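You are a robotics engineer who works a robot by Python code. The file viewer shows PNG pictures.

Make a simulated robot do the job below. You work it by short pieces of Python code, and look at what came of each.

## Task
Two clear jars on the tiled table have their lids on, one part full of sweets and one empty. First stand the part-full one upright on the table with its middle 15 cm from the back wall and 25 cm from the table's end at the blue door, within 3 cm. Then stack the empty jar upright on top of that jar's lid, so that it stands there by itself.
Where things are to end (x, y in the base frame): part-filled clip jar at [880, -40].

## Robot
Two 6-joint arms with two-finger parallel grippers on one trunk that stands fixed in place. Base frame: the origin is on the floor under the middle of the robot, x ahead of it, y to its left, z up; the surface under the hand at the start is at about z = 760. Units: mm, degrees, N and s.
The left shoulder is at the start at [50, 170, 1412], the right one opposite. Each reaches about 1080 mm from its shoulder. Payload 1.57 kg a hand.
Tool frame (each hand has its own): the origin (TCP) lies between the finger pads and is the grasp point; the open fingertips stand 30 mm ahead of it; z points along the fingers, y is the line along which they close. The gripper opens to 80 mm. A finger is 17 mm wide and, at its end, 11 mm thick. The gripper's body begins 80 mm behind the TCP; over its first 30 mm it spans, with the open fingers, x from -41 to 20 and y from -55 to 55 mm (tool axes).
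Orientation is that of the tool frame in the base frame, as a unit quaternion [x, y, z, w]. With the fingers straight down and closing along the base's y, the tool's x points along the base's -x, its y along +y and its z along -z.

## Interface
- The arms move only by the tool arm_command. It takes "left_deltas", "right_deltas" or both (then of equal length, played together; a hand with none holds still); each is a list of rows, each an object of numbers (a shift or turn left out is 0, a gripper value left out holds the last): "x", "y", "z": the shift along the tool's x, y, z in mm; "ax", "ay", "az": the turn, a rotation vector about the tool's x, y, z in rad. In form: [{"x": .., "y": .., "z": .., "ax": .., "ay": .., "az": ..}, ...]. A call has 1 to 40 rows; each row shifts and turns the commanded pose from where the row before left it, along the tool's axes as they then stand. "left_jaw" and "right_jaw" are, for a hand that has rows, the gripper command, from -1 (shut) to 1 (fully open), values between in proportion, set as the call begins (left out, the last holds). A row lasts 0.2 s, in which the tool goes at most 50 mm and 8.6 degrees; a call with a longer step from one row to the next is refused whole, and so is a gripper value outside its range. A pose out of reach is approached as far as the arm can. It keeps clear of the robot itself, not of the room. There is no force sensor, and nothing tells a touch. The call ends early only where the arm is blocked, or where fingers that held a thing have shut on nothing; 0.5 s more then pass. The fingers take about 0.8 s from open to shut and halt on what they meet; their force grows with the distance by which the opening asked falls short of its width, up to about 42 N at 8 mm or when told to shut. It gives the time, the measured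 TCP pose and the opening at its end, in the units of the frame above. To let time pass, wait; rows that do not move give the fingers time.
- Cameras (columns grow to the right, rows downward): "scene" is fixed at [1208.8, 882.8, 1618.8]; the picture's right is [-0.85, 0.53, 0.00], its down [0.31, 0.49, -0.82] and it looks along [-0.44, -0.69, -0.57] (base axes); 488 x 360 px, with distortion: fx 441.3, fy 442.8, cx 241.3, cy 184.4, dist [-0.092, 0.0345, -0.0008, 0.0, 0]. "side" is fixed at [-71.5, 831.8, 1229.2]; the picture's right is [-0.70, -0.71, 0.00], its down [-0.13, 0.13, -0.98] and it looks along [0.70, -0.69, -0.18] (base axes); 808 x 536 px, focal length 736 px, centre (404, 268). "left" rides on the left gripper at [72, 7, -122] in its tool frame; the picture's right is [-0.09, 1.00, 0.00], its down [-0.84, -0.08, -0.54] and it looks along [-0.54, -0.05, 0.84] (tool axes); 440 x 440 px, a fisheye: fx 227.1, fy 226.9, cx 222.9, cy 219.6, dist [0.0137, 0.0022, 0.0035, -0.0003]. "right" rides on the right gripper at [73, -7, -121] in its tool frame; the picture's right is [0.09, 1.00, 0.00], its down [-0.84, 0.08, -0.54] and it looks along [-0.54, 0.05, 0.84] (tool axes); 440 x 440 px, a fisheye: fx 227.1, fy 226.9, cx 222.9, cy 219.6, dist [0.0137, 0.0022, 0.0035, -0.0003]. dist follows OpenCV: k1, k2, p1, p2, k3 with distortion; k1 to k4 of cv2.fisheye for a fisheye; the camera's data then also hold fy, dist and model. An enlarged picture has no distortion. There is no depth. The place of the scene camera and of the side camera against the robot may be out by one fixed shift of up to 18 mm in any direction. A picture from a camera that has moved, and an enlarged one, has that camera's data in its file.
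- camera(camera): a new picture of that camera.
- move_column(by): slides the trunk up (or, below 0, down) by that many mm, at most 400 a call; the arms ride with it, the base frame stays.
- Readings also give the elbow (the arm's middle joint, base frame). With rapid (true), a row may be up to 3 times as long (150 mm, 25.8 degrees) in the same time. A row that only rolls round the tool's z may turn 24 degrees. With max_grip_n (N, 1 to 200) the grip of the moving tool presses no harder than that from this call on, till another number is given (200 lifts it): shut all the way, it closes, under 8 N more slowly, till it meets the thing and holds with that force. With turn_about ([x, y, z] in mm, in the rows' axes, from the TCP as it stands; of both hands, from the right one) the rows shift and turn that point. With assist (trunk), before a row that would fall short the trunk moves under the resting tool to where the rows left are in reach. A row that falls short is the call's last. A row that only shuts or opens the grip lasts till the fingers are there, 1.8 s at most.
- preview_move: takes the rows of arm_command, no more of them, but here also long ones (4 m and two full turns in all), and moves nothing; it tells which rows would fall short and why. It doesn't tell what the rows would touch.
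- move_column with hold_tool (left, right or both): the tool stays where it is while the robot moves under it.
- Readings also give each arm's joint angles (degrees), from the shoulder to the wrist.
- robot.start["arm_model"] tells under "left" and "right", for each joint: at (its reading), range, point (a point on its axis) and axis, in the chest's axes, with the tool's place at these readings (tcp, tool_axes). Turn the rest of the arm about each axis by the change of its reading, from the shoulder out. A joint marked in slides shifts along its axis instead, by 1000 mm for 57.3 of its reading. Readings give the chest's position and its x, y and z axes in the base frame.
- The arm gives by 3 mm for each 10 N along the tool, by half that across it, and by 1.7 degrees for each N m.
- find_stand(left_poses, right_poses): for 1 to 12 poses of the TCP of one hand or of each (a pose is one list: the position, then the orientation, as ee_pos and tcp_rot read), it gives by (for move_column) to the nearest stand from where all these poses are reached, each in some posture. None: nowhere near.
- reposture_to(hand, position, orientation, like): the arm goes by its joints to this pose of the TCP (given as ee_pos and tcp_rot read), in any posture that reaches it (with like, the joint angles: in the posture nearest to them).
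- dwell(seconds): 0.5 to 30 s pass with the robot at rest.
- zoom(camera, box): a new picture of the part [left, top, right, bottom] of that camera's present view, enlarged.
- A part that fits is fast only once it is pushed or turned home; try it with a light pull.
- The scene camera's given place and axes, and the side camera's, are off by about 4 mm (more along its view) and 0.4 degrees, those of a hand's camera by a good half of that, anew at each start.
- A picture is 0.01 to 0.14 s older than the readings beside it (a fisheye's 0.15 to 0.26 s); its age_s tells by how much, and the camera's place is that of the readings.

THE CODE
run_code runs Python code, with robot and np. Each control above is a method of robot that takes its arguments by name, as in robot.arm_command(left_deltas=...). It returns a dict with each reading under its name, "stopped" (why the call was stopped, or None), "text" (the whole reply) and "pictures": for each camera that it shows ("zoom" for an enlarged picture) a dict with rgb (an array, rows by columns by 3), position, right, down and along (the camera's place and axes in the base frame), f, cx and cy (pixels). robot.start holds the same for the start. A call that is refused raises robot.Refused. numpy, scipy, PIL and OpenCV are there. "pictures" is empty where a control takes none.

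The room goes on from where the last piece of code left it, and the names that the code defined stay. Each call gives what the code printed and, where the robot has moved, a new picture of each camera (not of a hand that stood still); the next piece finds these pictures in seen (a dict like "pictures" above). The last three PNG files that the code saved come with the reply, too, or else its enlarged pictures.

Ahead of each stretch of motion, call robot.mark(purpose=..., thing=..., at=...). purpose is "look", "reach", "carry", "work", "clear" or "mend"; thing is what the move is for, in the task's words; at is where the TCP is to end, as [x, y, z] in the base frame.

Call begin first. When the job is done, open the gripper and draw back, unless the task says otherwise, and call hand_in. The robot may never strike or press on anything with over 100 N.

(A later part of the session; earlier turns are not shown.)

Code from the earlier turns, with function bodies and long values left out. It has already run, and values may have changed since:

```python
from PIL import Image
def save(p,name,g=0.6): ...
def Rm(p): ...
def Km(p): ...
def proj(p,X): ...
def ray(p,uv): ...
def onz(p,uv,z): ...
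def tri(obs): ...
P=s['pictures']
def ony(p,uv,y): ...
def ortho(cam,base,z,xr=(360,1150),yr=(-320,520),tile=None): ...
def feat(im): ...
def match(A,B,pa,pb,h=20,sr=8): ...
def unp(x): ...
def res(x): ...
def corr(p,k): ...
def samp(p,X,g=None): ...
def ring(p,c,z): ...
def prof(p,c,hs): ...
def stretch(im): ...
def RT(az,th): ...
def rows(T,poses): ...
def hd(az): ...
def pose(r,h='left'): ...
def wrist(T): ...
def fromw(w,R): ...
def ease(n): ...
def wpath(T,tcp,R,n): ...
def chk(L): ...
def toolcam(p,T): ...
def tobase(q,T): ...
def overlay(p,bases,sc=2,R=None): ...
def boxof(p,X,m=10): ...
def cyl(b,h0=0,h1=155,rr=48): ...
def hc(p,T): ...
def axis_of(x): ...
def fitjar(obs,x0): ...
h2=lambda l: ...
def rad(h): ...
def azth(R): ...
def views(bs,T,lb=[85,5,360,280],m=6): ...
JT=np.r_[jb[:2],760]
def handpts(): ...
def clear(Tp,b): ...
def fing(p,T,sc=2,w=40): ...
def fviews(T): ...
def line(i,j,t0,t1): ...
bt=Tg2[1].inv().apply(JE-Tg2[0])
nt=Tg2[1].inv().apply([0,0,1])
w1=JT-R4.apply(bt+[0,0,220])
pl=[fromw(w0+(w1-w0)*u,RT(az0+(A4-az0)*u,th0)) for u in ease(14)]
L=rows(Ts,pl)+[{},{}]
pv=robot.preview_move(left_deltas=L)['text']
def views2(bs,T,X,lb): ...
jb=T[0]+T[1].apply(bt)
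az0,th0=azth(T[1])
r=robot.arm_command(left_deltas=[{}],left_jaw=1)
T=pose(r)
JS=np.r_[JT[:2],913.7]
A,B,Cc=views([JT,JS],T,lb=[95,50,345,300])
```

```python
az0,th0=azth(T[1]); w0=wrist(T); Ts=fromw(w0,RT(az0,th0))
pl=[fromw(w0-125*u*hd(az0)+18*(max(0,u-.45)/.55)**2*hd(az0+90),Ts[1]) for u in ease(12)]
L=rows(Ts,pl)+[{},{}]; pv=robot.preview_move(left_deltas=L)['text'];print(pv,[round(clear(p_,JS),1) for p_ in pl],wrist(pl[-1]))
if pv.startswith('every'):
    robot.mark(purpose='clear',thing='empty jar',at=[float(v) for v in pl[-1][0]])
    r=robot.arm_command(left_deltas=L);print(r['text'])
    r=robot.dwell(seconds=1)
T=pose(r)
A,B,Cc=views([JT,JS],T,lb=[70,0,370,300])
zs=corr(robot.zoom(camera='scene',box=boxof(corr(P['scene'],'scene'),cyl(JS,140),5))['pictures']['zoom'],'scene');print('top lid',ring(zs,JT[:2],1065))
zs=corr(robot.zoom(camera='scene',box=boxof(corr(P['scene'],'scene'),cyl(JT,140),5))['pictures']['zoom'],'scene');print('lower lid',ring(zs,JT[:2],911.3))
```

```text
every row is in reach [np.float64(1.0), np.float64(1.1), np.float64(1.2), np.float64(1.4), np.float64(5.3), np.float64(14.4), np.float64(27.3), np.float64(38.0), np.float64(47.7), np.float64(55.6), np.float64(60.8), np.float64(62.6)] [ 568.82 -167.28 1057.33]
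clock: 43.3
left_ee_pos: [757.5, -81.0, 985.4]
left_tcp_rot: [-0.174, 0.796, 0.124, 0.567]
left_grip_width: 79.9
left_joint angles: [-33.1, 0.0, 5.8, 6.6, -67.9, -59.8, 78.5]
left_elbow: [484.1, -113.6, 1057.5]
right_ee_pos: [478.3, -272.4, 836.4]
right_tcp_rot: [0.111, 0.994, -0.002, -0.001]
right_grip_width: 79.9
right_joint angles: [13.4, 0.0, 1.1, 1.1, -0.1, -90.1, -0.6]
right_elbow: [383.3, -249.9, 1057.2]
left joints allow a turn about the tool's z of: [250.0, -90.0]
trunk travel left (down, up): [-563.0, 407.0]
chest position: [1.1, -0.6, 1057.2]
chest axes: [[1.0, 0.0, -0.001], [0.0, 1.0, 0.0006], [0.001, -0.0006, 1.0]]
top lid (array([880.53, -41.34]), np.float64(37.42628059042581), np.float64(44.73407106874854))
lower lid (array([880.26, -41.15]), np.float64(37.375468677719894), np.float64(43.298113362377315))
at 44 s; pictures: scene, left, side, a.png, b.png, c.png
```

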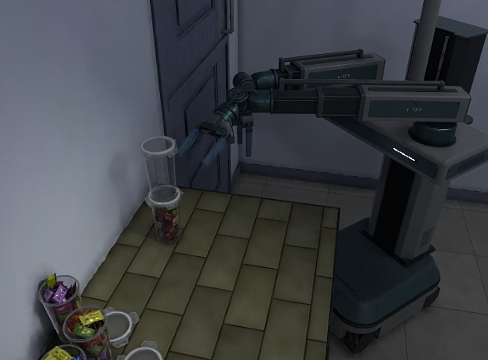

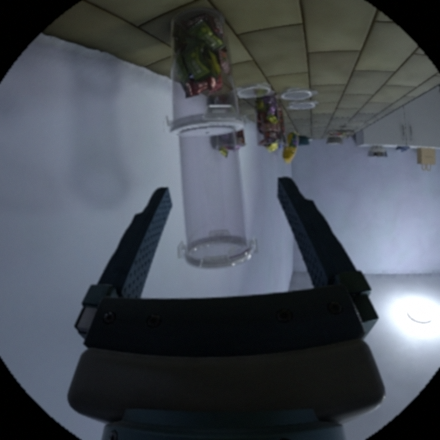

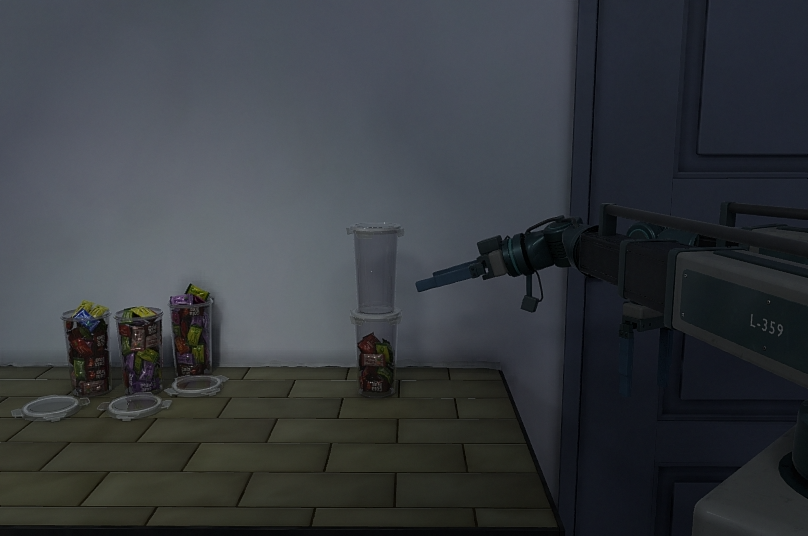

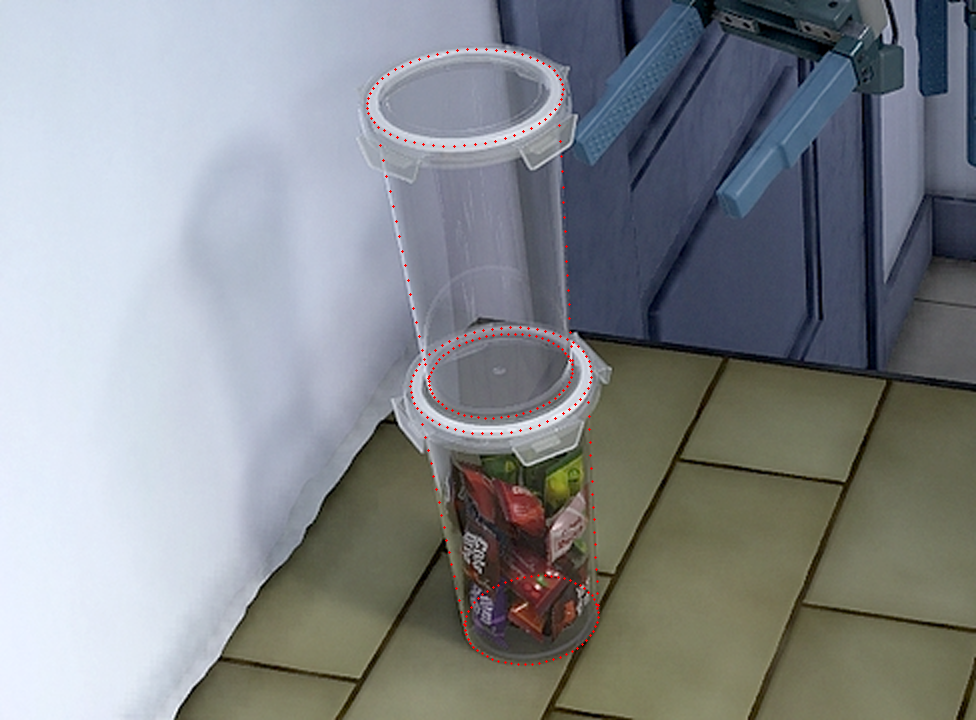

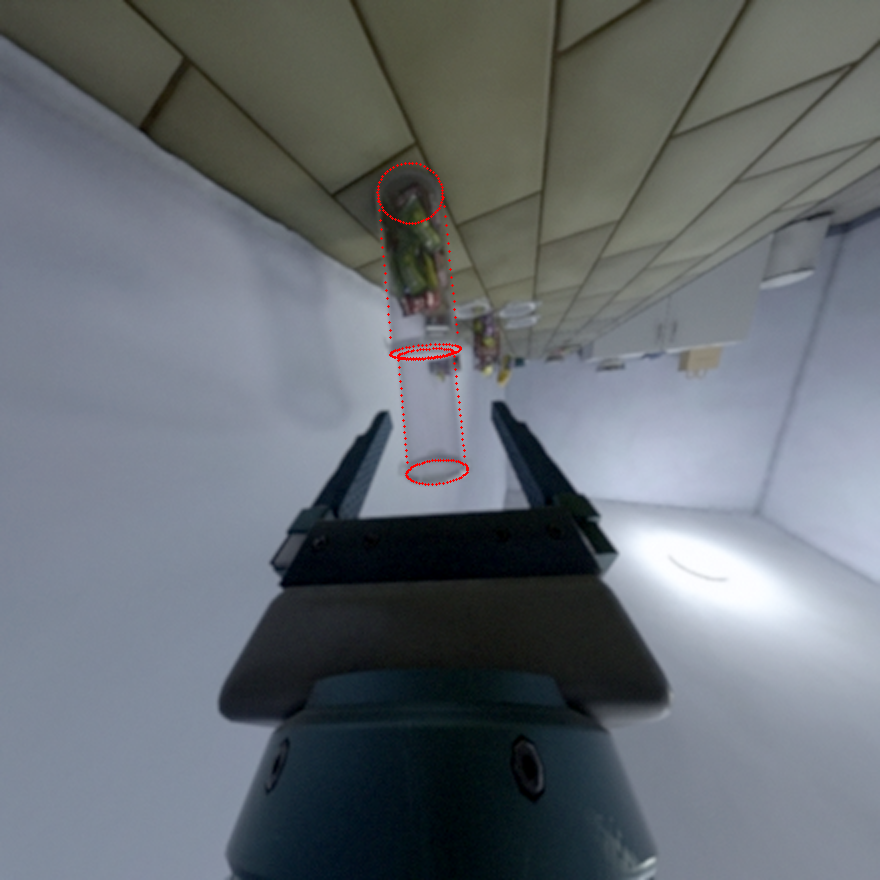

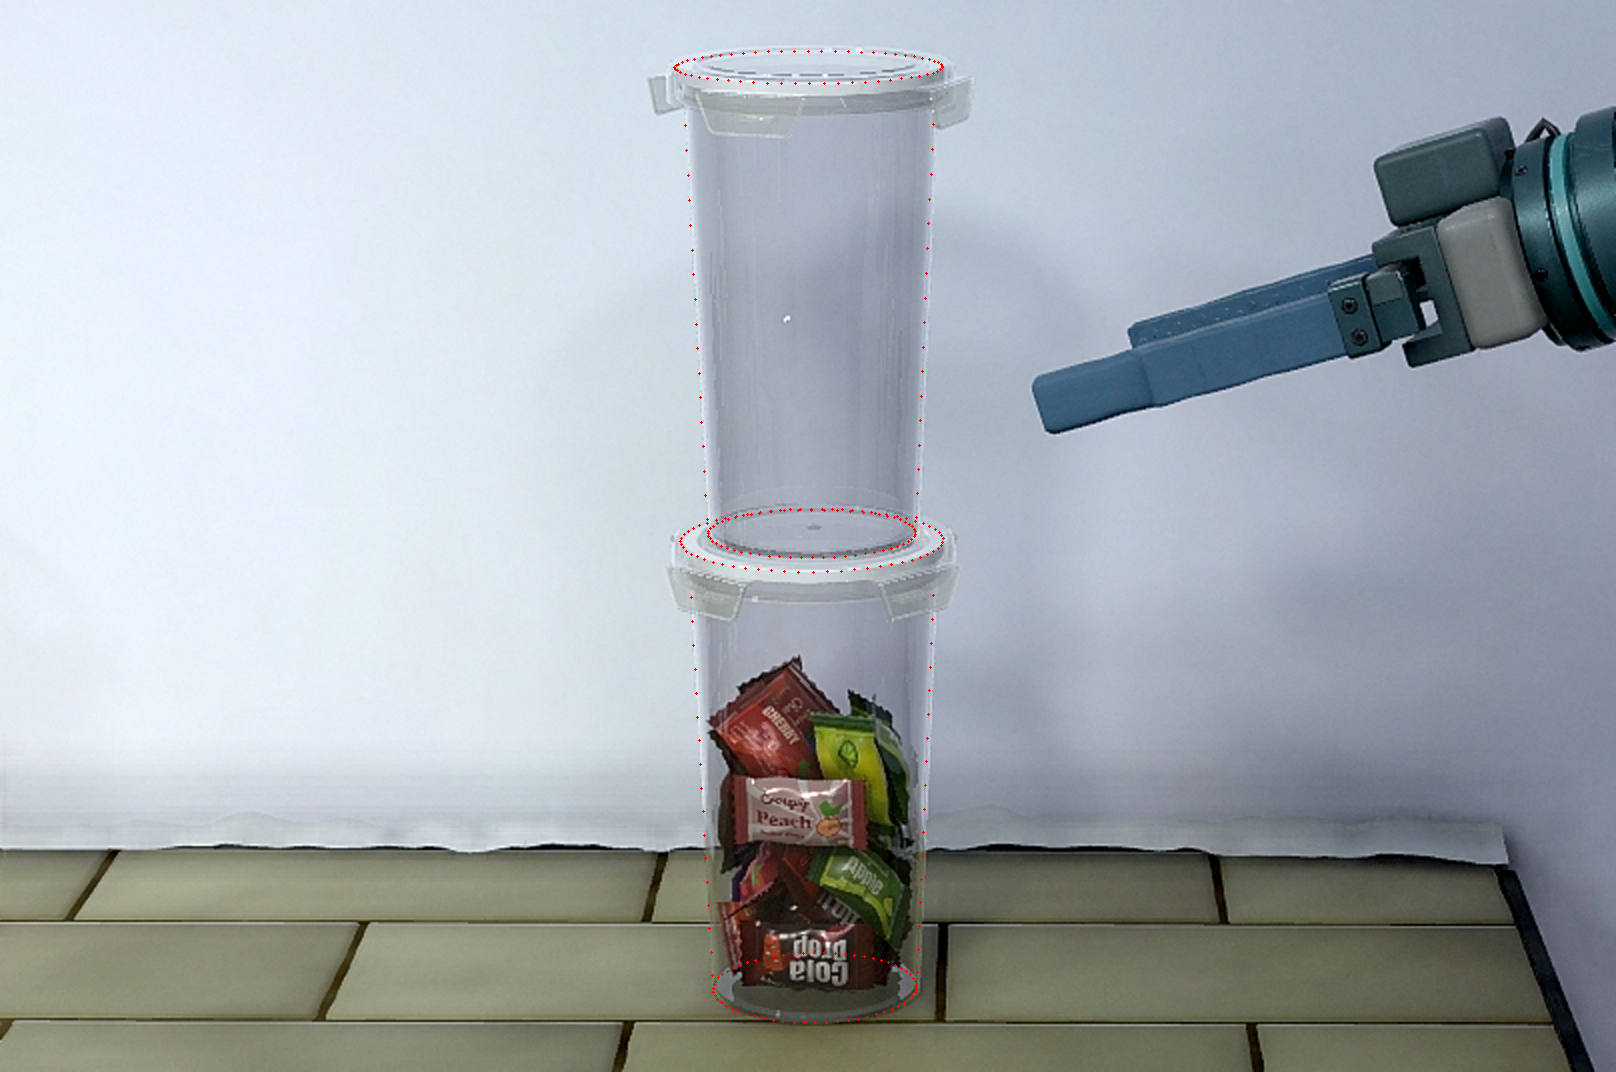

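Request:
hand_in()

```text
Handed in.
```

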